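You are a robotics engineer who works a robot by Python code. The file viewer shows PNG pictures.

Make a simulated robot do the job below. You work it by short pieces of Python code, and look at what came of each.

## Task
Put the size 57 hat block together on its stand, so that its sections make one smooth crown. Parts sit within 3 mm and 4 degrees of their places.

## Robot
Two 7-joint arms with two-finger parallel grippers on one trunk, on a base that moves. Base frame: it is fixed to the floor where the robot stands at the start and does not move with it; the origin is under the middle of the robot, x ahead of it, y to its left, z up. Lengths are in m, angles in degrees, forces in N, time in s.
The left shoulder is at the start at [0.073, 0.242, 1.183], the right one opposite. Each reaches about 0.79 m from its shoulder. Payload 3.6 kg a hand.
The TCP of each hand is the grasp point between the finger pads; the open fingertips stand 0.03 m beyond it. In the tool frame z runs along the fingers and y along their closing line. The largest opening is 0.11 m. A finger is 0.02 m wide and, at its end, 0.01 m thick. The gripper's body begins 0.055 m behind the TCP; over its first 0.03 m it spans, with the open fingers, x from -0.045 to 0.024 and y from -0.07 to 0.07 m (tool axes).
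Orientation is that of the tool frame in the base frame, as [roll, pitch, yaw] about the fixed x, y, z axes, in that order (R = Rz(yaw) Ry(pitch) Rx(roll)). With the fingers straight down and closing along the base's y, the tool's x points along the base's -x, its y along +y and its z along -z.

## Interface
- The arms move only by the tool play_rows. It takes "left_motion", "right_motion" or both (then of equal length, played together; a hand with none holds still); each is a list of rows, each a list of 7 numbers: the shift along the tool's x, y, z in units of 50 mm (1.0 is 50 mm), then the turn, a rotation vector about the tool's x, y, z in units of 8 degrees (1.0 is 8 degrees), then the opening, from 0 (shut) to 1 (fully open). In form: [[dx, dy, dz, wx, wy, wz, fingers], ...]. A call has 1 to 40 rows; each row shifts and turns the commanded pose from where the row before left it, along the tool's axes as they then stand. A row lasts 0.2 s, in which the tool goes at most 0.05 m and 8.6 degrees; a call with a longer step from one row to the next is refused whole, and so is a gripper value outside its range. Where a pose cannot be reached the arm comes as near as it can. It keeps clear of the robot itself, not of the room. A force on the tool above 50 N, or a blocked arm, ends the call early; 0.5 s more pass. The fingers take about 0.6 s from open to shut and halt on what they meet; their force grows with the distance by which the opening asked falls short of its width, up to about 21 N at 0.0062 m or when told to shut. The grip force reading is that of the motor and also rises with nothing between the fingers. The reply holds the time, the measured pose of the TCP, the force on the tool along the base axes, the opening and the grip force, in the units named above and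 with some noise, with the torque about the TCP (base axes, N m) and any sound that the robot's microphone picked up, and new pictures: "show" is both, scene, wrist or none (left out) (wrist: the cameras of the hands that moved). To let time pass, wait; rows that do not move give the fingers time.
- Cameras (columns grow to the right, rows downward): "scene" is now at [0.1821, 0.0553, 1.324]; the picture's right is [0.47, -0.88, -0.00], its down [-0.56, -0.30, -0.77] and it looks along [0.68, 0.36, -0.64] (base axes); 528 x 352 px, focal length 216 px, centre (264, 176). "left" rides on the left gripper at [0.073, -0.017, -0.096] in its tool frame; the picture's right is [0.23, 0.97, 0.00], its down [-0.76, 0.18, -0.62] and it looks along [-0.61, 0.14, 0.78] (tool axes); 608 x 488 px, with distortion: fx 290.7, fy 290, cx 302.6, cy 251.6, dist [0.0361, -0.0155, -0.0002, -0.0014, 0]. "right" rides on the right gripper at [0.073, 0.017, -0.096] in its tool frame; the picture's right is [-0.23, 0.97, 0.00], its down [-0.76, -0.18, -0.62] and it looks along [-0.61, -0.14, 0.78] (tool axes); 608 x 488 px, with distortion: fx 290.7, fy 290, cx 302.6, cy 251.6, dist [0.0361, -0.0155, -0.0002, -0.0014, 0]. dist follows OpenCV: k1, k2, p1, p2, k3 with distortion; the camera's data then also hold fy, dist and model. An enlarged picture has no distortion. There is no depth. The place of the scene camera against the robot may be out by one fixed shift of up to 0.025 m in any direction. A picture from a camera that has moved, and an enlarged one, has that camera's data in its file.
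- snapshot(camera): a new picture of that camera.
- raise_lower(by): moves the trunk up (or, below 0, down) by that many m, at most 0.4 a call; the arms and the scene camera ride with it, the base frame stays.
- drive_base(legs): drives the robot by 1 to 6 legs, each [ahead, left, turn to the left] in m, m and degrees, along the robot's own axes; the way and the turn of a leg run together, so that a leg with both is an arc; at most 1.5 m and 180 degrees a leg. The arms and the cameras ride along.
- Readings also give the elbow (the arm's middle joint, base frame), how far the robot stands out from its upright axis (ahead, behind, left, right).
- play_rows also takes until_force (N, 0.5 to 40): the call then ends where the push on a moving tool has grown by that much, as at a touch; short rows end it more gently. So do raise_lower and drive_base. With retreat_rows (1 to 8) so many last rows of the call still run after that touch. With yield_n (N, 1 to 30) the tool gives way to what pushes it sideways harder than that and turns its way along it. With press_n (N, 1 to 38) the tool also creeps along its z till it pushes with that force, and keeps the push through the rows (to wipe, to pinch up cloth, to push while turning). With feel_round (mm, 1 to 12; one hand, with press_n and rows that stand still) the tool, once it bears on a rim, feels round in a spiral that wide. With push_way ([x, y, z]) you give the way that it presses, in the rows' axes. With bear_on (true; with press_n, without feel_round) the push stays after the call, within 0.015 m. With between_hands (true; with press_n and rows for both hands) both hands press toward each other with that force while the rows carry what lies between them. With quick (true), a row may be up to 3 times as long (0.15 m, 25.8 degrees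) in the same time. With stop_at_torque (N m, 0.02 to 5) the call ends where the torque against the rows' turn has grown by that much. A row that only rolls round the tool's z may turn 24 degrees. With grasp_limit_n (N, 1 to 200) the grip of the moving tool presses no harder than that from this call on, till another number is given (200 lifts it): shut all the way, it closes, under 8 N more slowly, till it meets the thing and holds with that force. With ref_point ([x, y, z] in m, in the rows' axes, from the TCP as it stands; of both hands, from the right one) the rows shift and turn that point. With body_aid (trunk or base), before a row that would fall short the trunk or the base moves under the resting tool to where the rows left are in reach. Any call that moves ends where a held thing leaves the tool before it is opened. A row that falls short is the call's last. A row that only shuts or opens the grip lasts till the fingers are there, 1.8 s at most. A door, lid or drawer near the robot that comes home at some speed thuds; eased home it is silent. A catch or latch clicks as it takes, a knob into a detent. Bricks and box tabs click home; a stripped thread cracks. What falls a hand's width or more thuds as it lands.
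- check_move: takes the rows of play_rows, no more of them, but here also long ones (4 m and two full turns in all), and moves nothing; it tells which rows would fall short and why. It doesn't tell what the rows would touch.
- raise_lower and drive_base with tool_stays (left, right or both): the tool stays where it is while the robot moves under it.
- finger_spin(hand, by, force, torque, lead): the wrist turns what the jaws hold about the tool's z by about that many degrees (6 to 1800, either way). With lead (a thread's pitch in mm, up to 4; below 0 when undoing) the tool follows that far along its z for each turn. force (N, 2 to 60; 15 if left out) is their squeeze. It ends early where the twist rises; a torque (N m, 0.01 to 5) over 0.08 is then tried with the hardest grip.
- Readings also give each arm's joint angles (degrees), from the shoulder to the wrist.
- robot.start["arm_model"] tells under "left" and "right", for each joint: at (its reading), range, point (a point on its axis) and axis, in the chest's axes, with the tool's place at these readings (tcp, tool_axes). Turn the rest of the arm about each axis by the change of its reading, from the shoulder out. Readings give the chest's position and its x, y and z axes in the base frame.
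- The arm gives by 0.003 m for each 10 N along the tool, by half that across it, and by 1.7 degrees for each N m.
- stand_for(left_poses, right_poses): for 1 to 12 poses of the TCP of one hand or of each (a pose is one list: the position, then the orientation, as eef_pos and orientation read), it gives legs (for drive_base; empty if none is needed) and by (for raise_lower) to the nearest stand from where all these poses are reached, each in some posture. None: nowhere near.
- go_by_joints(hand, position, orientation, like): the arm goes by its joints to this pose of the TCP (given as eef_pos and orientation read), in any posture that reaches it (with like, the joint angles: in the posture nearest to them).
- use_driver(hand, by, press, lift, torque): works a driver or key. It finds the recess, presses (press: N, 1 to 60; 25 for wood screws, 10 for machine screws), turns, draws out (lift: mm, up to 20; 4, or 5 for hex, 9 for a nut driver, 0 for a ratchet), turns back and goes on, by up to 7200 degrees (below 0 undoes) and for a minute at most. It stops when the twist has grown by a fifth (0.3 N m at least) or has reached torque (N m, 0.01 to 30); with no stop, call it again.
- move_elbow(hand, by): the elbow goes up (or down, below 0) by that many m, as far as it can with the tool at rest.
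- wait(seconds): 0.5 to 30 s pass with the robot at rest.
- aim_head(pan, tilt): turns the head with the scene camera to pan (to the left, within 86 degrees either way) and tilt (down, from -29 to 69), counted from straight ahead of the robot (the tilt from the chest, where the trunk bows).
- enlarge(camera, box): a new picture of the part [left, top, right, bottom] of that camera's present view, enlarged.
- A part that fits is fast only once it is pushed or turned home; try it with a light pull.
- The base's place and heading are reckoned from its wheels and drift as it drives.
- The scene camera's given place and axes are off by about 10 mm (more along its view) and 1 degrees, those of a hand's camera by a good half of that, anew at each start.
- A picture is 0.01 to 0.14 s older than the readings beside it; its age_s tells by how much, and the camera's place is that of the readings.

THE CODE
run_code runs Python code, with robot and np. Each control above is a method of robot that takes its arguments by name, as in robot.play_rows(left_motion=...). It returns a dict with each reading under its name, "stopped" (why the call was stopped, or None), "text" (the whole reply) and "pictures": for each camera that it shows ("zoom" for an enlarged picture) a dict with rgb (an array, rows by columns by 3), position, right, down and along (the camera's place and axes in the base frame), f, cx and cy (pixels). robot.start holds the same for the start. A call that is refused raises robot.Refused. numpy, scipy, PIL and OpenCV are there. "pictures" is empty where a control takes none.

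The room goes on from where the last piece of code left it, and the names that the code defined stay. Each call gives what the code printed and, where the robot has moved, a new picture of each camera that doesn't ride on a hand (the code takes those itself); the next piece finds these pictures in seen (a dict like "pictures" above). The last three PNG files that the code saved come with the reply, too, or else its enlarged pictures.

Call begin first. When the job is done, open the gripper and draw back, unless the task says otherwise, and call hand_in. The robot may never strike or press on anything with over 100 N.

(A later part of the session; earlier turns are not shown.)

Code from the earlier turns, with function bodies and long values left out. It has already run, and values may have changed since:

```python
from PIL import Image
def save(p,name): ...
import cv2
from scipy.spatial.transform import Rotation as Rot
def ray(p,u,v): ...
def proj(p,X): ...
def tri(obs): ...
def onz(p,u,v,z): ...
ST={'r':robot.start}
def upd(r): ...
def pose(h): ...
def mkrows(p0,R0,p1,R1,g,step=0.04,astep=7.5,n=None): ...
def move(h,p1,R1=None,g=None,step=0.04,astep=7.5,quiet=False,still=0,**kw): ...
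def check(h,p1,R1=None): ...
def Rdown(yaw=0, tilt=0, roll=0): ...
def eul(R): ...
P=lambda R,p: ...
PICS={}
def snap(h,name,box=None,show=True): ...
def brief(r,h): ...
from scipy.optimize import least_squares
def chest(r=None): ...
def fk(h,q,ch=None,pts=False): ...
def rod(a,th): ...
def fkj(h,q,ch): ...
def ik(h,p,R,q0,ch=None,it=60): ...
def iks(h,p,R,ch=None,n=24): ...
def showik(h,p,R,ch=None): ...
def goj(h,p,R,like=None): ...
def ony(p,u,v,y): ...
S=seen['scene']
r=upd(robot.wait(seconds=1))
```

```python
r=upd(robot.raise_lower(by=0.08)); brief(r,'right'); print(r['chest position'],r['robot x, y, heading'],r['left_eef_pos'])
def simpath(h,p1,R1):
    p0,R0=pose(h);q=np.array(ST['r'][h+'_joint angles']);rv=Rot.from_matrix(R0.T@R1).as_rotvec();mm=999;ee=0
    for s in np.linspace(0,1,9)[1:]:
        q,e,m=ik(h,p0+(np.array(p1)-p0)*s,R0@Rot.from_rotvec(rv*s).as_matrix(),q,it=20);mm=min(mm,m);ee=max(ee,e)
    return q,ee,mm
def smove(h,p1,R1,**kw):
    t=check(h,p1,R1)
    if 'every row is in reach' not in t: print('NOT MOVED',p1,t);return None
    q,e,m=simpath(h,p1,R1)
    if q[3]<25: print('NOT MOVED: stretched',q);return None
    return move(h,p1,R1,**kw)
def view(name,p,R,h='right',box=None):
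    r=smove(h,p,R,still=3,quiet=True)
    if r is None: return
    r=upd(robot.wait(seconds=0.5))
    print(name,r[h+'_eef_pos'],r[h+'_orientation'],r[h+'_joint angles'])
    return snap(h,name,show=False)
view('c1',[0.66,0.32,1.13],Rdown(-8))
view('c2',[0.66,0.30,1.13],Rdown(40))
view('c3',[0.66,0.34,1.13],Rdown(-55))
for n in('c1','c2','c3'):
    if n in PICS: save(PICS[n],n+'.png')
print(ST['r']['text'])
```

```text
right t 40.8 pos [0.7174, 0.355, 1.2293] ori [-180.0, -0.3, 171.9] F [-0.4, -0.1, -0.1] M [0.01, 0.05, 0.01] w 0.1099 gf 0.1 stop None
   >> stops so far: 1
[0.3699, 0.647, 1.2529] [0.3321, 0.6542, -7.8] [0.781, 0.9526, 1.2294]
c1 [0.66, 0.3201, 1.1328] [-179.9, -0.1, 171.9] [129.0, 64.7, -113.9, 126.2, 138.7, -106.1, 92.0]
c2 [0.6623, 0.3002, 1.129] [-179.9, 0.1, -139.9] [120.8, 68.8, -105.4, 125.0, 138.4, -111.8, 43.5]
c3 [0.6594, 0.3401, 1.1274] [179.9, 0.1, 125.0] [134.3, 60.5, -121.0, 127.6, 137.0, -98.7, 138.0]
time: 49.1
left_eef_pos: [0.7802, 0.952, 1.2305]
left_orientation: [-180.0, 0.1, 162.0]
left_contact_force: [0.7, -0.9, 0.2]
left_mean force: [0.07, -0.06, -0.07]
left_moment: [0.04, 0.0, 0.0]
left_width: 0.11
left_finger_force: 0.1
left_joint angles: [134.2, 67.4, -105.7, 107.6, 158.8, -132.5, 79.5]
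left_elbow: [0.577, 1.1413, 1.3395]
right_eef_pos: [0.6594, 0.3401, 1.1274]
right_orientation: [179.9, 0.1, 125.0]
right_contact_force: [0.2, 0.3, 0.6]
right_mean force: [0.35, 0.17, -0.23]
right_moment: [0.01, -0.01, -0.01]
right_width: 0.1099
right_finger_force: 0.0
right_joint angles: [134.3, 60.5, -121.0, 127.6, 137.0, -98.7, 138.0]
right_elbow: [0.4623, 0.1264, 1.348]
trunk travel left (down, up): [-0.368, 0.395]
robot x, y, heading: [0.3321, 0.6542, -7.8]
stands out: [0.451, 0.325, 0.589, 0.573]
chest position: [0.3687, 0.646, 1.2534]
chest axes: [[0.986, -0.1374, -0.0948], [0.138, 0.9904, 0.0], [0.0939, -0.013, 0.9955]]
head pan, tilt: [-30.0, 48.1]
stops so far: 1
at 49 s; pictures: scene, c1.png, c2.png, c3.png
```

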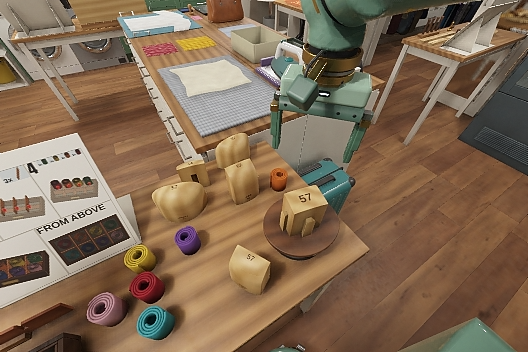

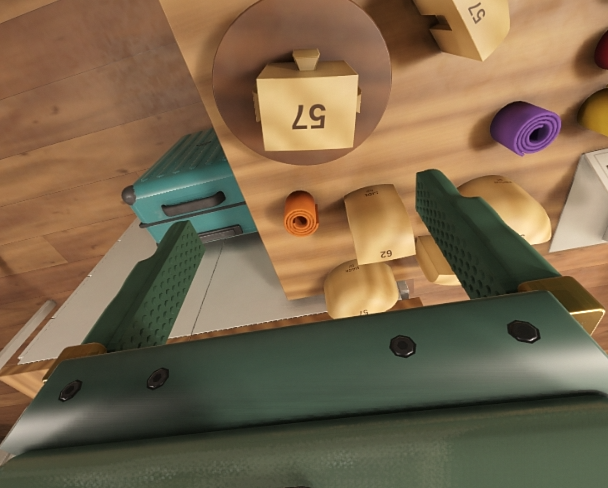

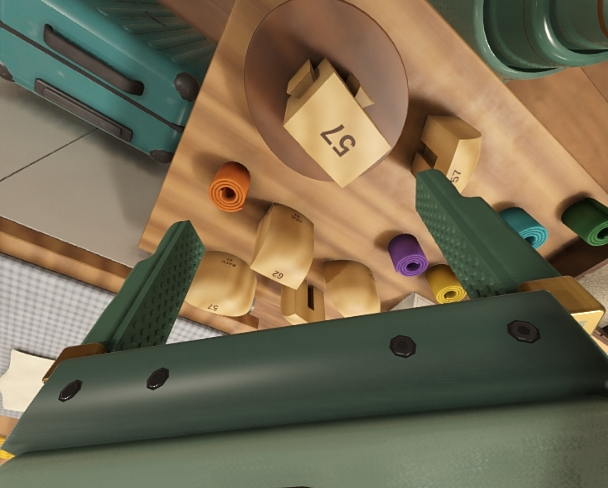

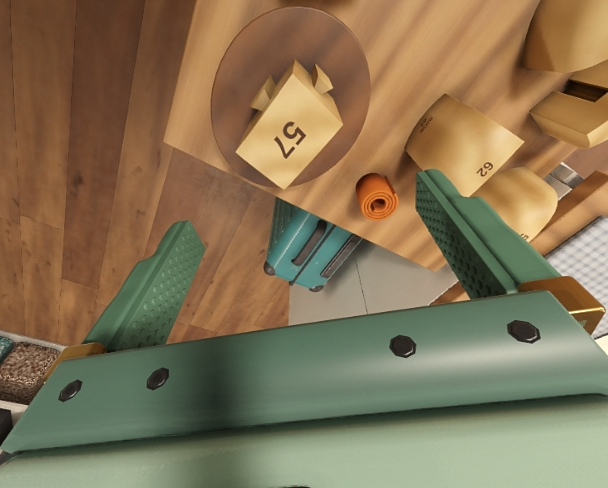

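```python
CORE=np.array([0.645,0.325,0.965])
def zoomat(h,name,X,w=170,base=None,show=False):
    b=base or snap(h,name+'_b',show=False)
    u,v=proj(b,X)[0];hh=w*488/608
    l=int(np.clip(u-w/2,0,608-w));t=int(np.clip(v-hh/2,0,488-hh))
    return snap(h,name,[l,t,int(l+w),int(t+hh)],show=show)
def view2(name,p,R,X=CORE,w=170,h='right'):
    b=view(name,p,R,h)
    if b is not None: zoomat(h,name+'z',X,w,b)
zoomat('right','c3z',CORE,170,PICS['c3'])
view2('c4',[0.66,0.31,1.12],Rdown(-8,15))
view2('c5',[0.70,0.31,1.11],Rdown(-8,-20))
view2('c6',[0.66,0.29,1.11],Rdown(0,0,20))
view2('c7',[0.66,0.34,1.11],Rdown(0,0,-20))
view2('c8',[0.66,0.33,1.12],Rdown(80,0,0))
view2('c9',[0.64,0.33,1.12],Rdown(130,0,0))
view2('c10',[0.64,0.33,1.12],Rdown(180,0,0))
def mont(names,fn,cols=2):
    ims=[PICS[n]['rgb'] if isinstance(n,str) else n for n in names if not isinstance(n,str) or n in PICS];H=max(i.shape[0] for i in ims);W=max(i.shape[1] for i in ims)
    rows=(len(ims)+cols-1)//cols;M=np.zeros((H*rows,W*cols,3),np.uint8)
    for k,i in enumerate(ims): M[k//cols*H:k//cols*H+i.shape[0],k%cols*W:k%cols*W+i.shape[1]]=i
    Image.fromarray(M).save(fn)
mont(['c3z','c4z','c5z','c6z'],'m1.png');mont(['c7z','c8z','c9z','c10z'],'m2.png')
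```

```text
c4 [0.6601, 0.309, 1.1212] [179.8, 14.9, 172.0] [127.3, 73.8, -112.4, 136.8, 119.2, -98.7, 92.4]
c5 [0.6997, 0.3108, 1.1123] [-180.0, -19.7, 172.0] [123.7, 50.8, -121.1, 102.3, 156.5, -113.0, 81.2]
c6 [0.6601, 0.2928, 1.1083] [160.1, -0.3, 179.8] [120.2, 77.7, -110.7, 119.1, 142.2, -96.0, 60.5]
c7 [0.66, 0.3377, 1.1098] [-159.9, 0.2, -179.7] [128.6, 49.2, -119.9, 130.2, 132.6, -112.7, 103.3]
c8 [0.6598, 0.3292, 1.1195] [179.9, -0.1, -100.4] [112.9, 65.4, -97.8, 127.2, 137.6, -112.6, 10.7]
c9 [0.6397, 0.3306, 1.1216] [-179.7, 0.1, -49.9] [106.0, 68.4, -88.9, 131.8, 139.6, -117.2, -34.8]
c10 [0.6396, 0.3299, 1.1191] [-180.0, 0.3, 0.0] [99.7, 68.1, -82.4, 131.4, 140.6, -120.8, -82.7]
at 68 s; pictures: scene, m1.png, m2.png
```

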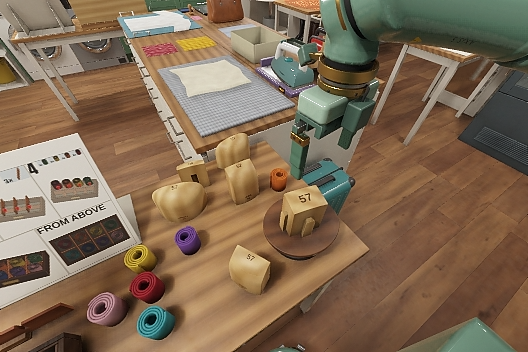

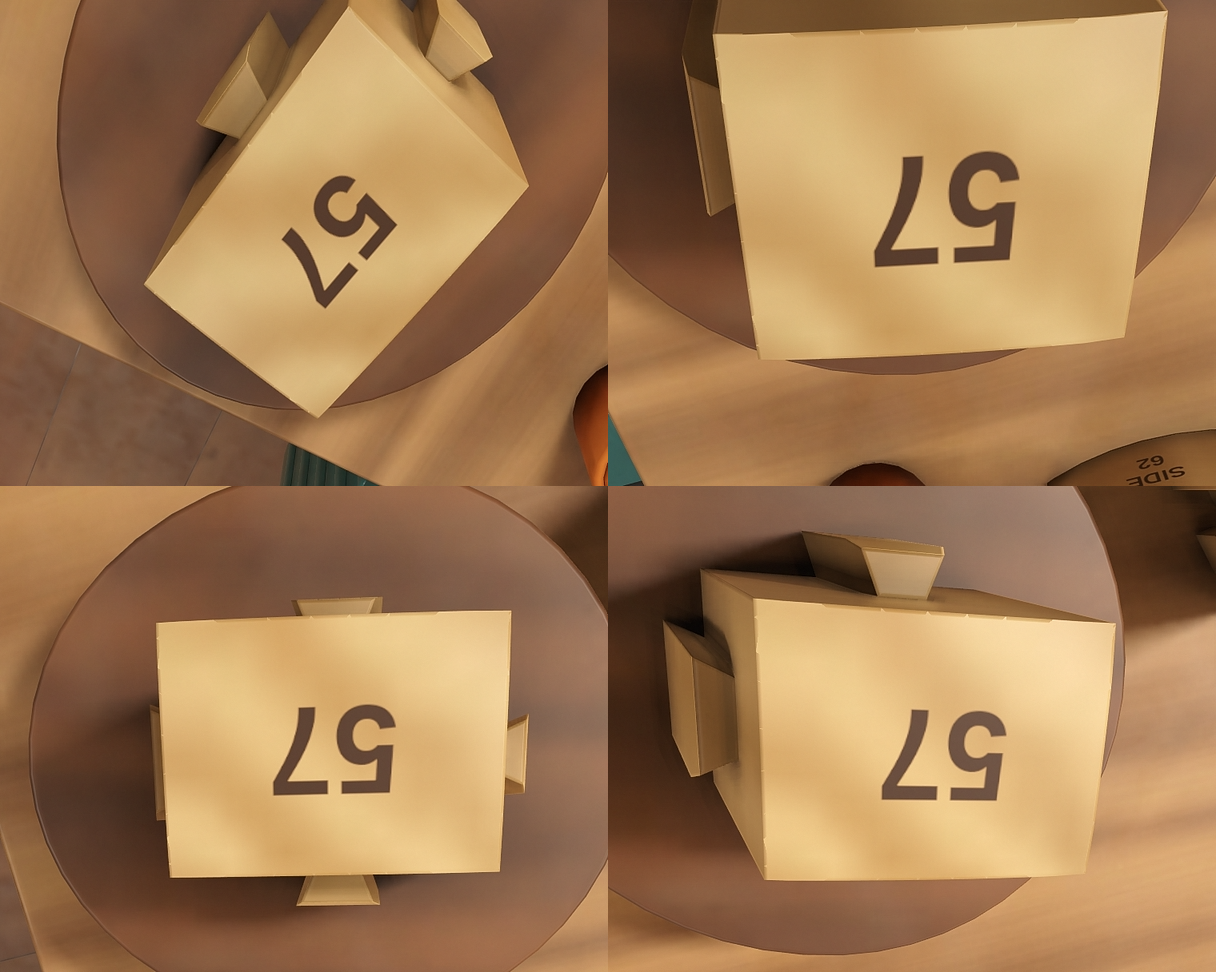

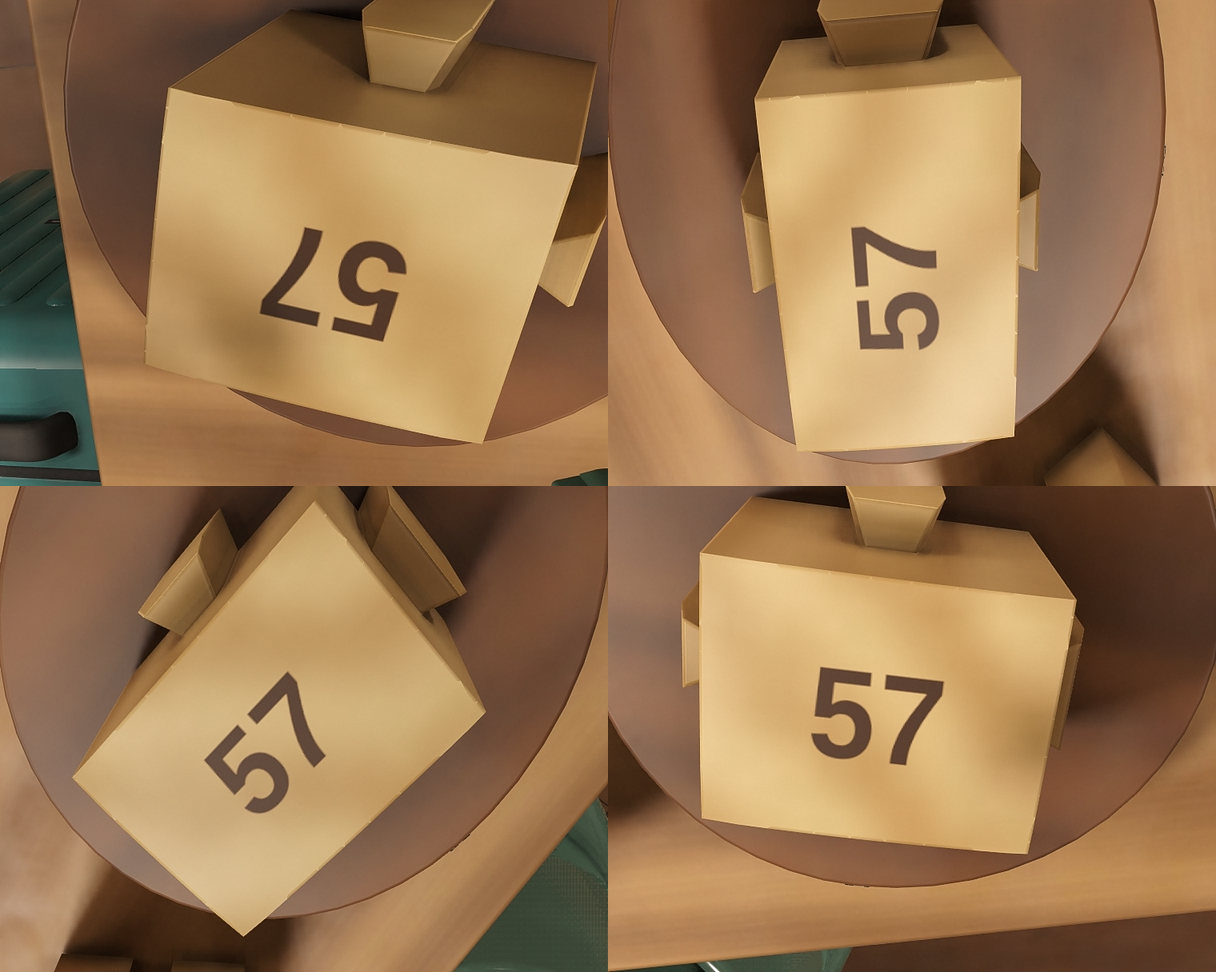

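```python
OB={'c10z':[(93,67),(468,114),(420,367),(94,332)],
'c4z':[(517,337),(152,359),(105,35),(558,12)],
'c5z':[(500,385),(170,391),(157,136),(512,125)],
'c6z':[(478,391),(157,393),(146,112),(507,137)],
'c7z':[(483,443),(145,365),(169,88),(577,164)],
'c3z':[(529,185),(318,417),(145,285),(349,7)],
'c8z':[(190,451),(147,98),(413,76),(406,436)],
'c9z':[(73,291),(317,13),(486,225),(243,450)]}
def corr(p,c):
    q=dict(p);Rc=np.array([p['right'],p['down'],p['along']]).T
    U,_,Vt=np.linalg.svd(Rc);Rc=U@Vt
    q['position']=np.array(p['position'])+Rc@c[:3];R2=Rc@cv2.Rodrigues(np.array(c[3:6],float))[0]
    q['right'],q['down'],q['along']=R2.T;return q
X0=np.array([tri([(PICS[n],*OB[n][i]) for n in OB])[0] for i in range(4)])
def f(x):
    X=x[6:].reshape(4,3);return np.concatenate([(proj(corr(PICS[n],x[:6]),X)-np.array(OB[n])).ravel() for n in OB]+[x[:3]/0.006*2,x[3:6]/0.01*2])
x0=np.r_[np.zeros(6),X0.ravel()];print('before',np.sqrt(np.mean(f(x0)**2)))
s=least_squares(f,x0,x_scale=0.001);print('after',np.sqrt(np.mean(s.fun**2)))
print(s.x[:3]*1000,np.degrees(s.x[3:6]));X=s.x[6:].reshape(4,3);print(X)
print(s.fun[:-6].reshape(-1,8).round(1))
cov=np.linalg.inv(s.jac.T@s.jac)*np.mean(s.fun**2);print(np.sqrt(np.diag(cov))*1000)
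print([np.linalg.norm(X[i]-X[(i+1)%4]) for i in range(4)])
CAL={'right':s.x[:6].copy()}
for n in('c3','c3z','c4','c4z'): print(n,PICS[n]['position'],PICS[n]['along'],PICS[n]['tool'][0]+PICS[n]['tool'][1]@[0.073,0.017,-0.096],PICS[n]['f'],PICS[n]['cx'],PICS[n]['cy'])
```

```text
before 4.216343256050816
after 2.0579078369798607
[ 0.6001 -0.6848 -4.4393] [-0.0968  0.0444 -0.0264]
[[0.6908 0.3597 0.9618]
 [0.664  0.2829 0.9623]
 [0.6103 0.3015 0.9627]
 [0.637  0.3782 0.9619]]
[[ 1.7  1.5  3.6  2.1  2.2  3.2  3.   1.9]
 [ 2.7 -0.9  1.7 -1.   3.1 -1.2  4.6 -2.3]
 [ 0.5  1.5  2.5  1.1  1.3  2.6 -0.4  1.5]
 [-0.6 -2.  -0.4  1.5 -0.6  2.   0.3  2.1]
 [-3.5 -1.7 -3.1 -4.6 -3.6 -2.6 -3.7 -0.7]
 [ 2.   0.1  0.9  0.4  0.4 -1.3  1.6 -1. ]
 [-1.2 -0.9 -1.2 -1.4 -0.9 -2.  -0.5 -1.7]
 [-3.2  1.1 -4.9  2.  -3.   1.6 -1.8  0.2]]
[1.5209 1.3491 1.0778 5.0002 4.9602 4.2689 0.3078 0.3084 0.804  0.2224 0.283  0.8294 0.3047 0.2507 0.7808 0.2657 0.3674 0.7641]
[np.float64(0.08133718035329408), np.float64(0.056913621125903195), np.float64(0.08115928238982571), np.float64(0.056874577279379245)]
c3 [0.631  0.4091 1.225 ] [ 0.2351 -0.5766 -0.7824] [0.6312 0.4097 1.2233] 290.7 302.6 251.6
c3z [0.631  0.4091 1.225 ] [ 0.2351 -0.5766 -0.7824] [0.6312 0.4097 1.2233] 1044.7 383.9 640.9
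c4 [0.5681 0.3382 1.1957] [ 0.7601 -0.2458 -0.6016] [0.5681 0.3388 1.1953] 290.7 302.6 251.6
c4z [0.5681 0.3382 1.1957] [ 0.7601 -0.2458 -0.6016] [0.5681 0.3388 1.1953] 1047.8 305.5 896.3
at 68 s; pictures: none, as the robot has not moved
```

```python
def C(n): 
    return corr(PICS[n],CAL['right'])
def T(*obs): return tri([(C(n),u,v) for n,u,v in obs])
CC=X.mean(0); ey=(X[0]+X[3]-X[1]-X[2]);ey[2]=0;ey/=np.linalg.norm(ey);ex=np.cross(ey,[0,0,1]);CYAW=np.degrees(np.arctan2(ex[1],ex[0]));print(CC,CYAW)
RC=np.array([ex,ey,[0,0,1]]).T;C0=np.array([CC[0],CC[1],0])
loc=lambda P:(np.array(P)-C0)@RC
def TL(*obs):
    P,e=T(*obs);return (loc(P)*1000).round(1),e
print('BRb',TL(('c7z',289,11),('c6z',94,84),('c8z',370,25)))
print('BLb',TL(('c7z',596,63),('c6z',368,103)))
print('TRb',TL(('c10z',423,46),('c8z',174,41)))
def big(n,box,s=3):
    im=Image.fromarray(PICS[n]['rgb']).crop(box);return np.array(im.resize((im.width*s,im.height*s),Image.LANCZOS))
view2('c11',[0.66,0.25,1.06],Rdown(70,15),X=[0.64,0.30,0.92],w=200)
view2('c12',[0.68,0.40,1.07],Rdown(-95,15),X=[0.66,0.36,0.92],w=200)
view2('c13',[0.62,0.34,1.09],Rdown(-19,10),X=[0.63,0.33,0.92],w=220)
mont(['c11z','c12z','c13z','c13'],'m1.png')
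p=snap('scene','s2',[250,170,360,265])
```

```text
[0.6505 0.3306 0.9622] -19.205543267956937
BRb (array([-28.1, -40.2, 860.8]), [0.6, 0.5, 0.3])
BLb (array([-28.2,  40.9, 858. ]), [0.6, 0.6])
TRb (array([ 28.6, -40.3, 860. ]), [0.1, 0.1])
c11 [0.6615, 0.2492, 1.0603] [-179.7, 14.9, -109.7] [91.3, 83.5, -87.2, 119.9, 126.6, -93.0, -15.1]
NOT MOVED [0.68, 0.4, 1.07] right hand would fall short: row 21 (row 21: joint 3, 7 at its end (1 is at the shoulder); short by 0.006 m and 6.0 degrees; another posture of the arm reaches the last pose; with body_aid the robot looks for a place from which the rows are in reach)
c13 [0.62, 0.3414, 1.0902] [179.9, 9.7, 161.0] [108.8, 71.3, -97.0, 143.9, 121.7, -107.5, 117.7]
at 76 s; pictures: scene, m1.png, s2.png
```

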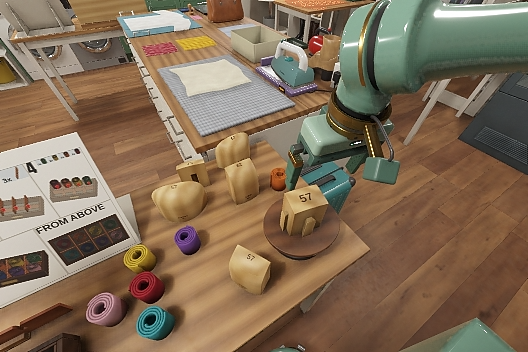

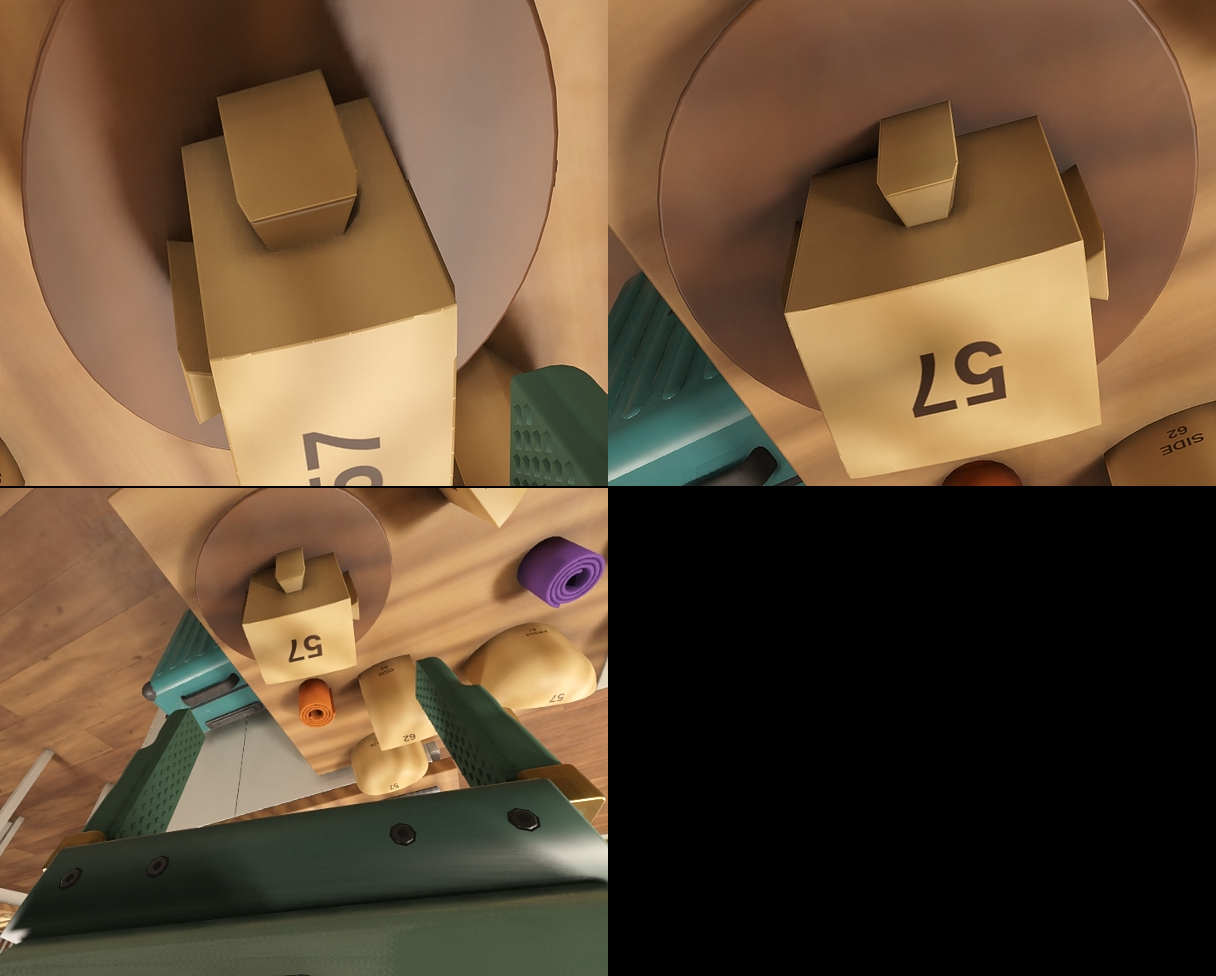

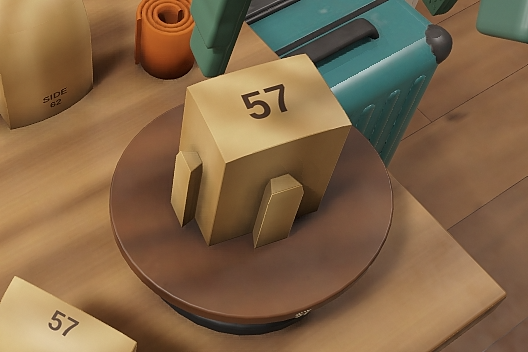

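```python
def onpl(p,u,v,P0,n):
    o,d=ray(p,u,v);return o+d*((np.array(P0)-o)@n)/(d@n)
mm=lambda P:(loc(P)*1000).round(1)
print('-y rail');p=C('c11z')
for uv in[(217,96),(320,69),(182,146),(369,97)]: print(mm(onz(p,*uv,0.86)))
yo=loc(onz(p,217,96,0.86))[1]
for uv in[(236,196),(358,170),(250,221),(355,195)]: print(mm(onpl(p,*uv,C0+ey*yo,ey)))
for uv in[(268,249),(345,232)]: print(mm(onpl(p,*uv,C0-ey*0.0406,ey)))
print('-x rail');p=C('c13z')
for uv in[(271,121),(341,100),(203,177),(428,116)]: print(mm(onz(p,*uv,0.86)))
xo=loc(onz(p,271,121,0.86))[0]
for uv in[(270,183),(350,160),(277,195),(346,178)]: print(mm(onpl(p,*uv,C0+ex*xo,ex)))
for uv in[(298,227),(340,217)]: print(mm(onpl(p,*uv,C0-ex*0.0284,ex)))
print('c5z');p=C('c5z')
for uv in[(150,219),(157,335),(529,229),(524,307),(294,114),(382,110),(297,419),(380,418)]: print(uv,mm(onz(p,*uv,0.92)))
print('plate',[mm(onz(C('c13z'),*uv,0.86)) for uv in[(50,200),(589,170),(120,350),(540,30)]])
view2('d1',[0.66,0.46,1.06],Rdown(-20),X=[0.63,0.50,0.87],w=220)
view2('d2',[0.65,0.45,1.06],Rdown(40,5),X=[0.63,0.50,0.87],w=220)
view2('d3',[0.66,0.46,1.06],Rdown(110,5),X=[0.63,0.50,0.87],w=220)
mont(['d1z','d2z','d3z','d3'],'m1.png')
```

```text
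-y rail
[ 14.1 -49.7 860. ]
[-16.1 -49.4 860. ]
[ 27.1 -38.3 860. ]
[-29.5 -38.2 860. ]
[ 14.2 -49.7 916.5]
[-16.3 -49.7 918.8]
[ 12.1 -49.7 929.4]
[-13.6 -49.7 929.5]
[  8.7 -40.6 928.5]
[-10.6 -40.6 929.3]
-x rail
[-39.3 -12.6 860. ]
[-39.8  12.1 860. ]
[-28.  -41.1 860. ]
[-28.4  40.1 860. ]
[-39.3 -11.8 917.4]
[-39.3  12.4 915.7]
[-39.3  -9.5 928.1]
[-39.3  10.7 928.7]
[-28.4  -6.2 925.4]
[-28.4   6.6 925.8]
c5z
(150, 219) [-15.1 -52.  920. ]
(157, 335) [ 15.3 -52.  920. ]
(529, 229) [ -9.8  51.4 920. ]
(524, 307) [ 10.   51.1 920. ]
(294, 114) [-39.5 -11.7 920. ]
(382, 110) [-39.7  11.5 920. ]
(297, 419) [ 39.2 -12.2 920. ]
(380, 418) [ 39.3  11.8 920. ]
plate [array([-33.6, -97.1, 860. ]), array([  2. ,  94.4, 860. ]), array([ 26.5, -97.1, 860. ]), array([-44.1,  78.8, 860. ])]
d1 [0.6607, 0.4597, 1.0621] [-180.0, 0.3, 159.9] [104.5, 42.1, -98.9, 129.8, 124.0, -100.7, 130.2]
d2 [0.6485, 0.4499, 1.0576] [179.9, 4.9, -140.0] [92.9, 48.1, -88.1, 135.2, 119.3, -105.8, 72.6]
d3 [0.6593, 0.4584, 1.0602] [-179.8, 5.0, -70.0] [83.0, 44.5, -77.2, 128.7, 127.1, -116.0, 4.1]
at 85 s; pictures: scene, m1.png
```

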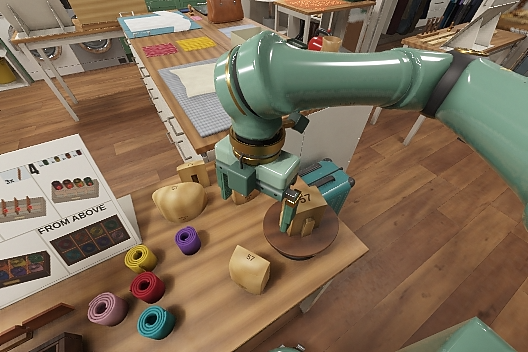

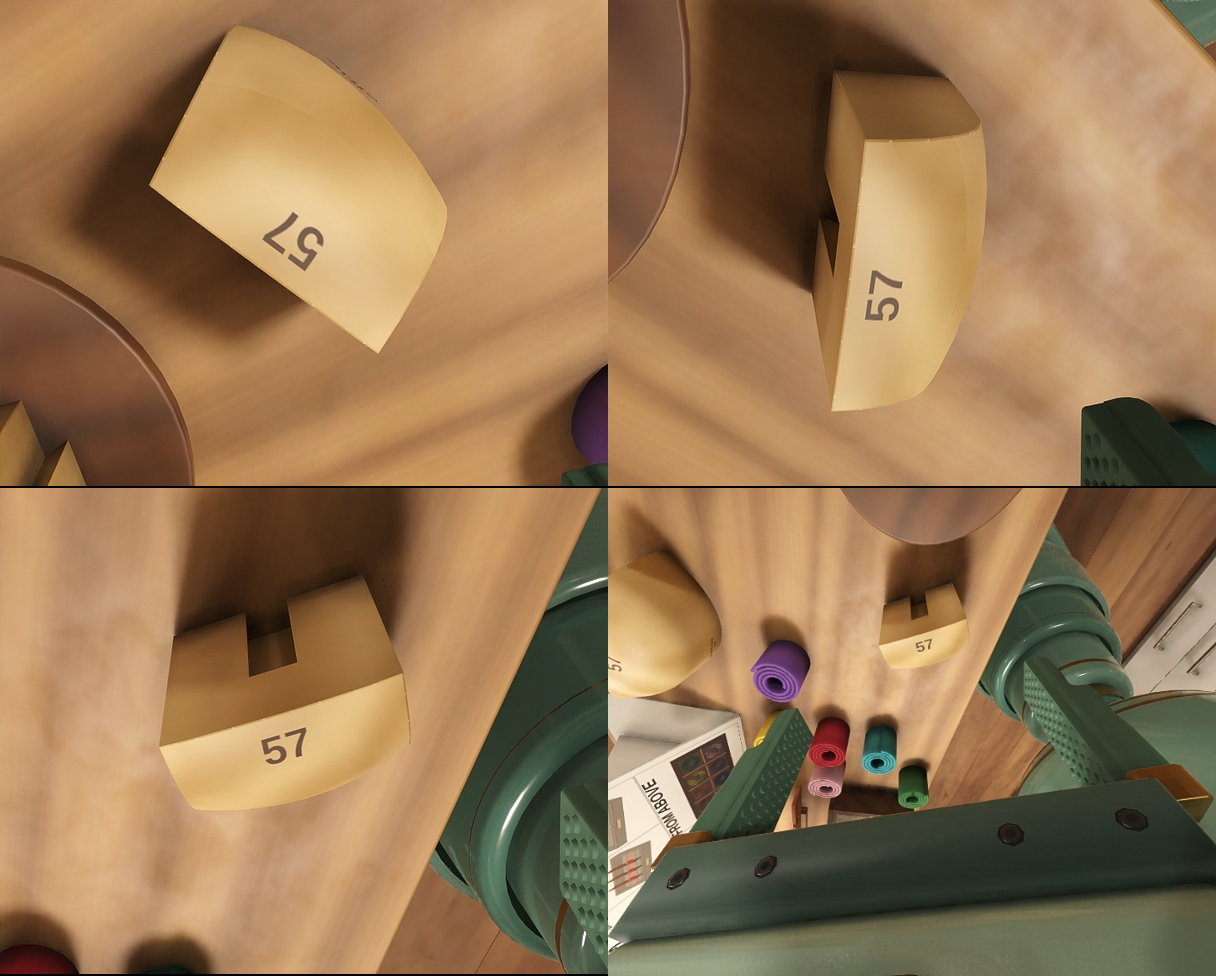

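```python
t7,e=T(('d1z',149,185),('d2z',257,139),('d3z',402,186));print(t7,e)
t5,e=T(('d1z',378,352),('d2z',224,411),('d3z',160,258));print(t5,e)
b7,e=T(('d2z',226,71),('d3z',363,87));print(b7,e)
b5,e=T(('d2z',204,292),('d3z',174,148));print(b5,e)
print(np.linalg.norm(t7-t5),np.linalg.norm(b7-b5))
def frame(t5,t7):
    # section frame: origin mid of the inner face, x = outward normal, y along the face
    t=(t5-t7);t[2]=0;t/=np.linalg.norm(t);n=np.cross([0,0,1],t)
    o=(t5+t7)/2;o[2]=0
    return o,np.array([n,np.cross([0,0,1],n),[0,0,1]]).T
o1,R1=frame(t5,t7);print(o1,R1[:,0],np.degrees(np.arctan2(R1[1,0],R1[0,0])))
l1=lambda P:((P-o1)@R1*1000).round(1)
print([l1(P) for P in(t5,t7,b5,b7)])
for uv in[(245,126),(287,112),(249,189),(297,174),(174,148),(363,87)]: print(l1(onpl(C('d3z'),*uv,o1,R1[:,0])))
for uv in[(340,78),(360,100),(372,125),(350,135),(310,141)]: print(l1(onpl(C('d2z'),*uv,t7,R1[:,1])))
view2('e1',[0.86,0.45,1.08],Rdown(-8),X=[0.92,0.48,0.87],w=260)
view2('e2',[0.87,0.34,1.08],Rdown(-8),X=[0.96,0.30,0.87],w=260)
mont(['e1','e1z','e2','e2z'],'m1.png')
```

```text
[0.6065 0.4631 0.9   ] [0.7, 1.0, 0.7]
[0.6807 0.4955 0.8997] [0.8, 1.1, 0.4]
[0.6063 0.4643 0.7936] [0.2, 0.2]
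[0.6813 0.4974 0.7901] [0.2, 0.2]
0.08092185729658692 0.08212705798654807
[0.6436 0.4793 0.    ] [-0.4008  0.9162  0.    ] 113.6267064718714
[array([ -0. , -40.5, 899.7]), array([ -0. ,  40.5, 900. ]), array([  1.5, -41.8, 790.1]), array([  1.2,  40.2, 793.6])]
[  0.   -9.6 797.1]
[  0.    8.4 796.9]
[ -0.   -9.3 864.4]
[ -0.    8.3 864.5]
[  0.  -41.1 795.4]
[ -0.   40.2 796.9]
[ 43.5  40.5 795.2]
[ 43.   40.5 833.7]
[ 39.1  40.5 870.4]
[ 29.5  40.5 885.2]
[ 16.2  40.5 895.3]
e1 [0.8619, 0.4501, 1.0783] [-179.6, -0.1, 172.0] [100.8, 22.9, -96.1, 75.9, 129.5, -106.3, 86.4]
e2 [0.8691, 0.3401, 1.081] [179.6, -0.3, 172.1] [99.2, 33.7, -93.8, 71.8, 129.1, -108.9, 73.1]
at 91 s; pictures: scene, m1.png
```

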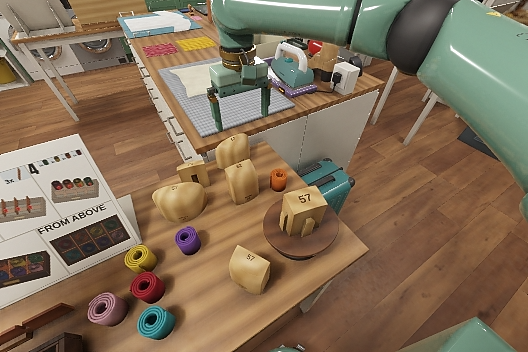

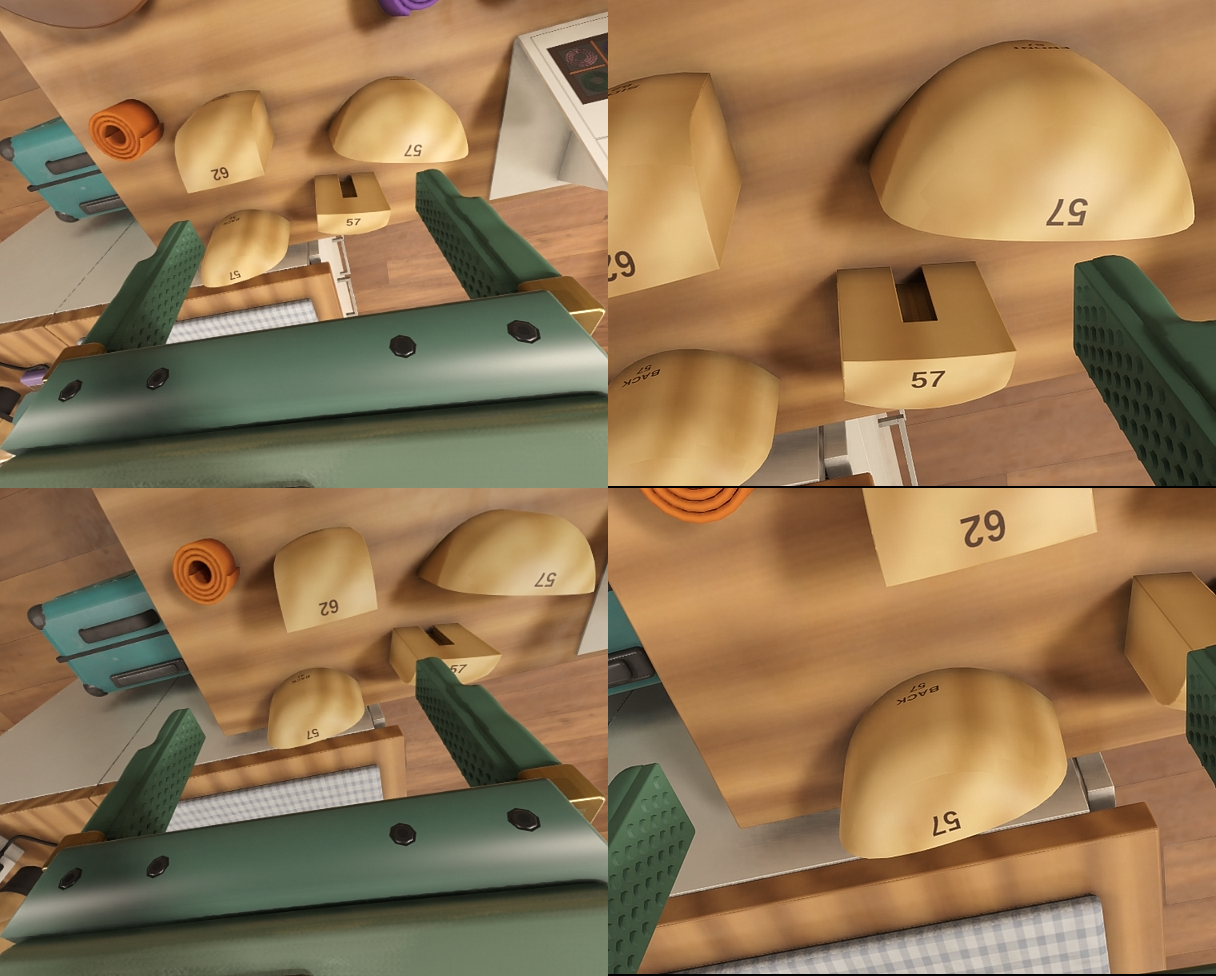

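```python
print('front57',T(('e1z',459,212),('e2',545,92)))
print('back57',T(('e1',235,274),('e2z',337,335)))
print('side2 57',T(('e1z',320,380),('e2',458,180)))
print('s62',T(('e1',220,174),('e2z',376,41)))
r=upd(robot.raise_lower(by=-0.0001)) if False else None
r=move('right',[0.84,0.38,1.16],Rdown(-8),quiet=True)
r=upd(robot.raise_lower(by=-0.08)); brief(r,'right'); print(r['chest position'],r['robot x, y, heading'],r['left_eef_pos'])
view2('e3',[0.92,0.36,1.06],Rdown(70,0),X=[0.94,0.48,0.87],w=300)
view2('e4',[0.93,0.46,1.06],Rdown(150,10),X=[0.89,0.52,0.87],w=300)
mont(['e3','e3z','e4','e4z'],'m1.png')
```

```text
front57 (array([0.9159, 0.5422, 0.9016]), [0.5, 0.5])
back57 (array([1.0003, 0.3034, 0.897 ]), [0.8, 0.8])
side2 57 (array([0.9711, 0.4695, 0.9045]), [0.0, 0.0])
s62 (array([0.8667, 0.3664, 0.916 ]), [0.3, 0.3])
right t 94.0 pos [0.8397, 0.3802, 1.0813] ori [180.0, -0.2, 171.9] F [0.0, -0.4, -0.3] M [0.02, -0.01, 0.01] w 0.1099 gf 0.1 stop None
   >> stops so far: 1
[0.3908, 0.6443, 1.1765] [0.3321, 0.6542, -7.8] [0.7803, 0.9531, 1.1513]
e3 [0.9214, 0.3607, 1.0589] [-179.9, -0.2, -109.9] [102.4, 24.6, -80.1, 59.8, 131.4, -126.5, 1.8]
e4 [0.9284, 0.4599, 1.0604] [-179.7, 9.7, -29.9] [98.2, 4.8, -63.7, 39.1, 134.1, -144.2, -67.1]
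at 101 s; pictures: scene, m1.png
```

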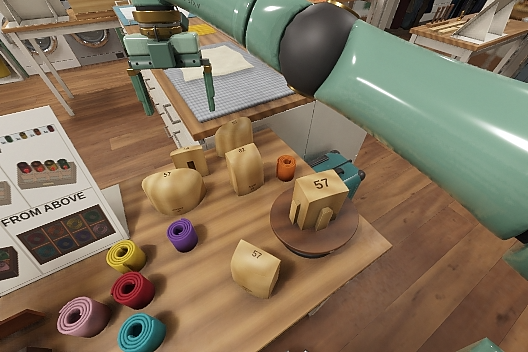

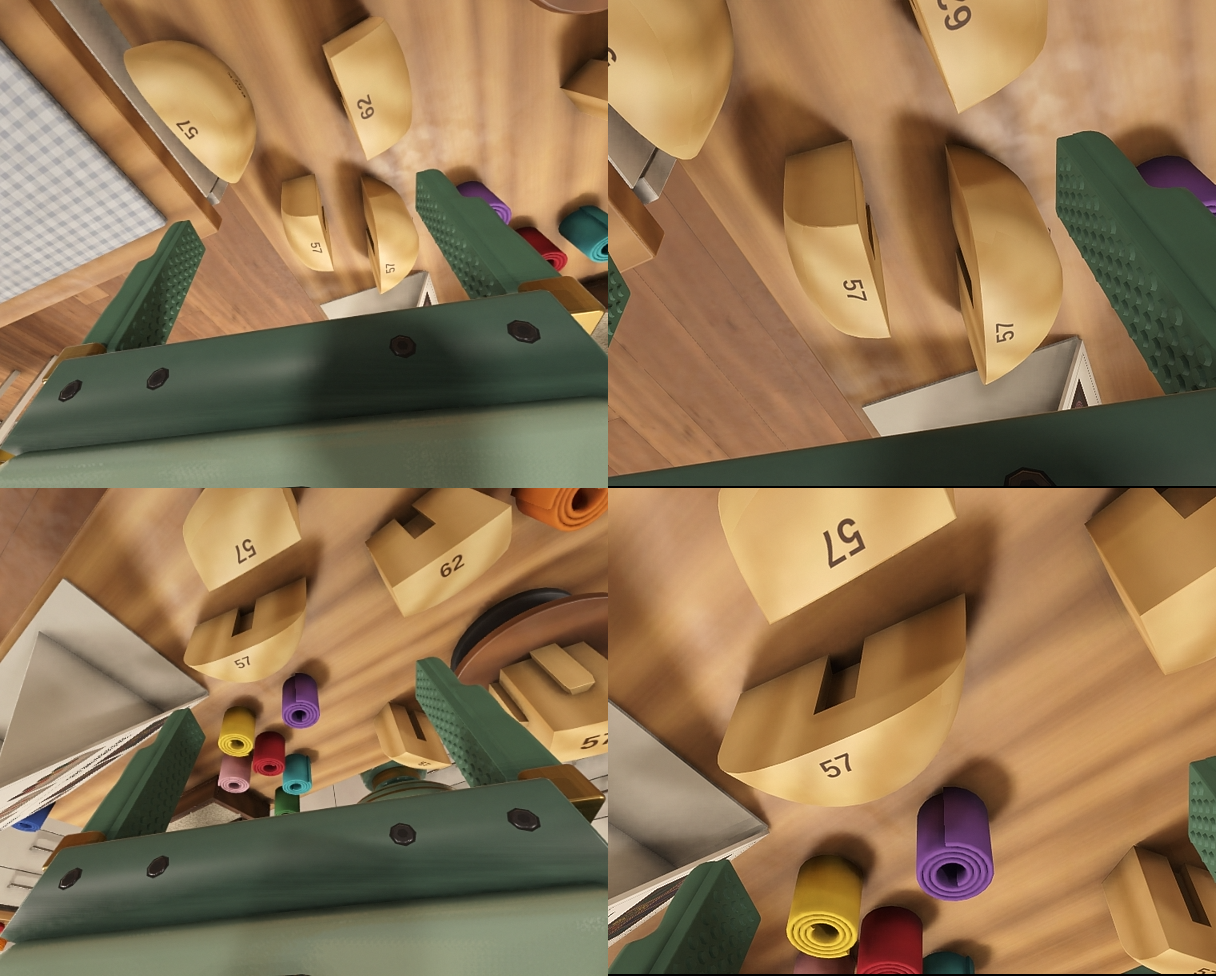

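```python
ZT=0.797
print(T(('e4z',355,105),('e3z',338,144)))
fa=onz(C('e4z'),355,105,ZT);fb=onz(C('e4z'),139,205,ZT);print(fa,fb,np.linalg.norm(fa-fb))
oF,RF=frame(fb,fa);print(oF,RF[:,0],np.degrees(np.arctan2(RF[1,0],RF[0,0])))
lF=lambda P:((P-oF)@RF*1000).round(1)
for uv in[(221,168),(255,152),(205,226),(247,207),(358,140),(340,175),(300,205),(250,240),(200,263),(150,282),(120,283),(110,265)]: print(uv,lF(onpl(C('e4z'),*uv,oF,RF[:,0])))
print('side2')
s5,e=T(('e1z',236,361),('e3z',254,225),('e4z',347,34));print(s5,e)
s7,e=T(('e1z',407,349),('e3z',282,338),('e4z',163,136));print(s7,e,np.linalg.norm(s5-s7))
o2,R2=frame(s5,s7);print(o2,R2[:,0],np.degrees(np.arctan2(R2[1,0],R2[0,0])))
l2=lambda P:((P-o2)@R2*1000).round(1)
for uv in[(229,270),(367,261),(282,267),(312,265),(295,323),(329,320)]: print(uv,l2(onpl(C('e1z'),*uv,o2,R2[:,0])))
for uv in[(243,141),(178,156),(177,190),(182,218),(215,226)]: print(uv,l2(onpl(C('e3z'),*uv,s5,R2[:,1])))
print('side1 ends')
for uv in[(237,25),(225,35),(205,78)]: print(uv,l1(onpl(C('d1z'),*uv,t7,R1[:,1])))
print('front apex',[lF(onz(C('e1z'),*uv,ZT)) for uv in[(415,40),(380,45),(340,65),(300,105),(270,150)]])
```

```text
(array([0.9005, 0.4705, 0.7978]), [0.8, 0.8])
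[0.8997 0.4713 0.797 ] [0.9488 0.6038 0.797 ] 0.14137095965026863
[0.9243 0.5376 0.    ] [-0.9377  0.3473  0.    ] 159.67531743375196
(221, 168) [  0.  -13.1 798.4]
(255, 152) [ -0.    9.2 798. ]
(205, 226) [  0.  -14.2 863.4]
(247, 207) [  0.   10.  862.6]
(358, 140) [  0.   70.3 842.5]
(340, 175) [ -0.   60.  871.4]
(300, 205) [ -0.   39.7 884. ]
(250, 240) [  0.   14.8 897.1]
(200, 263) [  0.  -11.5 899. ]
(150, 282) [ -0.  -39.8 897.2]
(120, 283) [  0.  -60.6 885.4]
(110, 265) [  0.  -73.9 860.5]
side2
[0.9484 0.4357 0.9022] [0.2, 0.4, 0.5]
[0.9731 0.5114 0.9003] [1.2, 1.6, 0.8] 0.07968799704630831
[0.9608 0.4736 0.    ] [ 0.9507 -0.3101  0.    ] -18.063313428536947
(229, 270) [ -0.  -40.4 801.3]
(367, 261) [  0.   39.7 797.8]
(282, 267) [  0.   -9.7 800.6]
(312, 265) [  0.    7.7 799.8]
(295, 323) [  0.   -9.  868.4]
(329, 320) [  0.    8.1 866.9]
(243, 141) [  2.9 -39.8 797.8]
(178, 156) [ 46.7 -39.8 795.9]
(177, 190) [ 44.4 -39.8 843.5]
(182, 218) [ 39.5 -39.8 877.7]
(215, 226) [ 20.7 -39.8 893.9]
side1 ends
(237, 25) [ 41.6  40.5 745. ]
(225, 35) [ 37.9  40.5 880.3]
(205, 78) [ 26.1  40.5 861.9]
front apex [array([ 55.8,  -0.2, 797. ]), array([ 53.9,  16.3, 797. ]), array([ 45.6,  34.6, 797. ]), array([ 28. ,  52.7, 797. ]), array([  6.5,  66.8, 797. ])]
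at 101 s; pictures: none, as the robot has not moved
```

```python
view2('e5',[0.92,0.36,1.06],Rdown(-40,0),X=[0.99,0.30,0.87],w=230)
view2('e6',[0.93,0.30,1.06],Rdown(40,12),X=[0.99,0.30,0.87],w=230)
view2('e7',[0.93,0.42,1.07],Rdown(-75,0),X=[0.99,0.30,0.87],w=230)
mont(['e5z','e6z','e7z','e7'],'m1.png')
```

```text
NOT MOVED [0.92, 0.36, 1.06] right hand would fall short: row 16, 17, 18, 19, 20, 21, 22 (row 16: joint 6, 7 at its end (1 is at the shoulder); short by 0.003 m and 3.0 degrees; another posture of the arm reaches the last pose; with body_aid the robot looks for a place from which the rows are in reach)
e6 [0.93, 0.2992, 1.0587] [179.8, 11.8, -140.1] [99.1, 34.8, -74.4, 62.7, 124.4, -113.5, 17.1]
e7 [0.9316, 0.4194, 1.0716] [179.8, 0.1, 104.7] [114.8, 16.0, -104.1, 55.0, 143.6, -110.5, 140.4]
at 110 s; pictures: scene, m1.png
```

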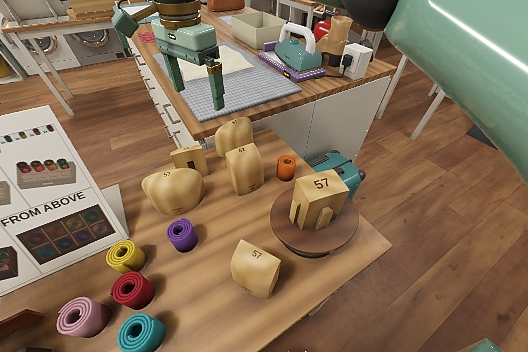

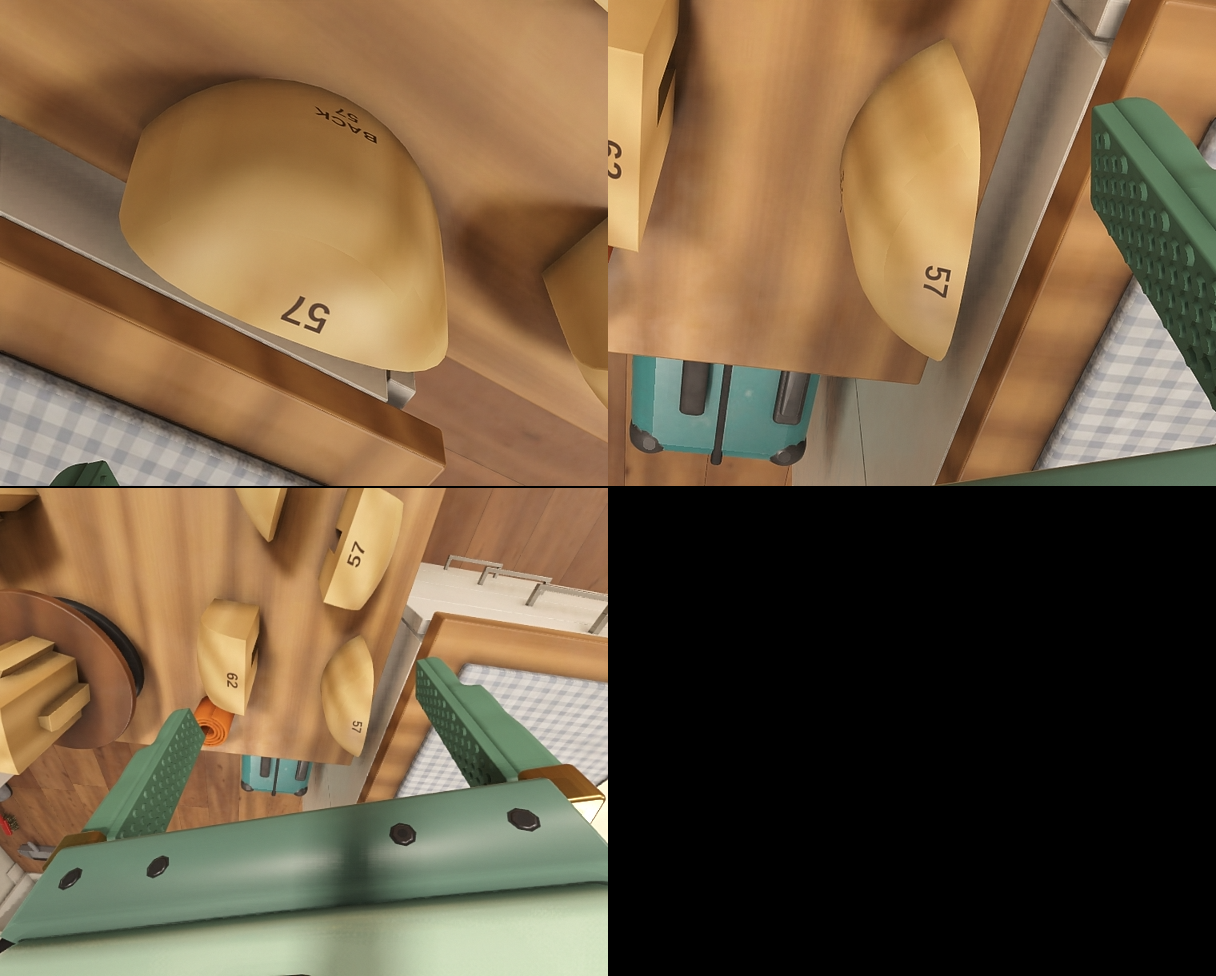

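```python
view2('e8',[0.94,0.50,1.06],Rdown(-90,0),X=[0.975,0.48,0.86],w=200)
r=smove('right',[0.80,0.45,1.10],Rdown(20),quiet=True)
r=upd(robot.raise_lower(by=0.1)); print(r['chest position'],r['right_eef_pos'],r['right_joint angles'])
r=smove('right',[0.72,0.48,1.08],Rdown(110),quiet=True)
view2('d4',[0.69,0.50,1.04],Rdown(195,0),X=[0.64,0.49,0.86],w=220)
mont(['e8z','d4z'],'m1.png')
```

```text
e8 [0.9396, 0.4998, 1.0607] [-179.8, -0.1, 90.2] [113.8, 3.4, -106.5, 45.7, 146.3, -108.8, 156.8]
[0.3662, 0.6468, 1.2677] [0.8005, 0.4514, 1.1973] [117.9, 29.0, -100.5, 90.2, 145.8, -111.1, 67.7]
d4 [0.6895, 0.5007, 1.0395] [179.9, 0.3, 14.8] [73.0, 31.0, -73.7, 119.5, 122.8, -129.6, -71.8]
at 123 s; pictures: scene, m1.png
```

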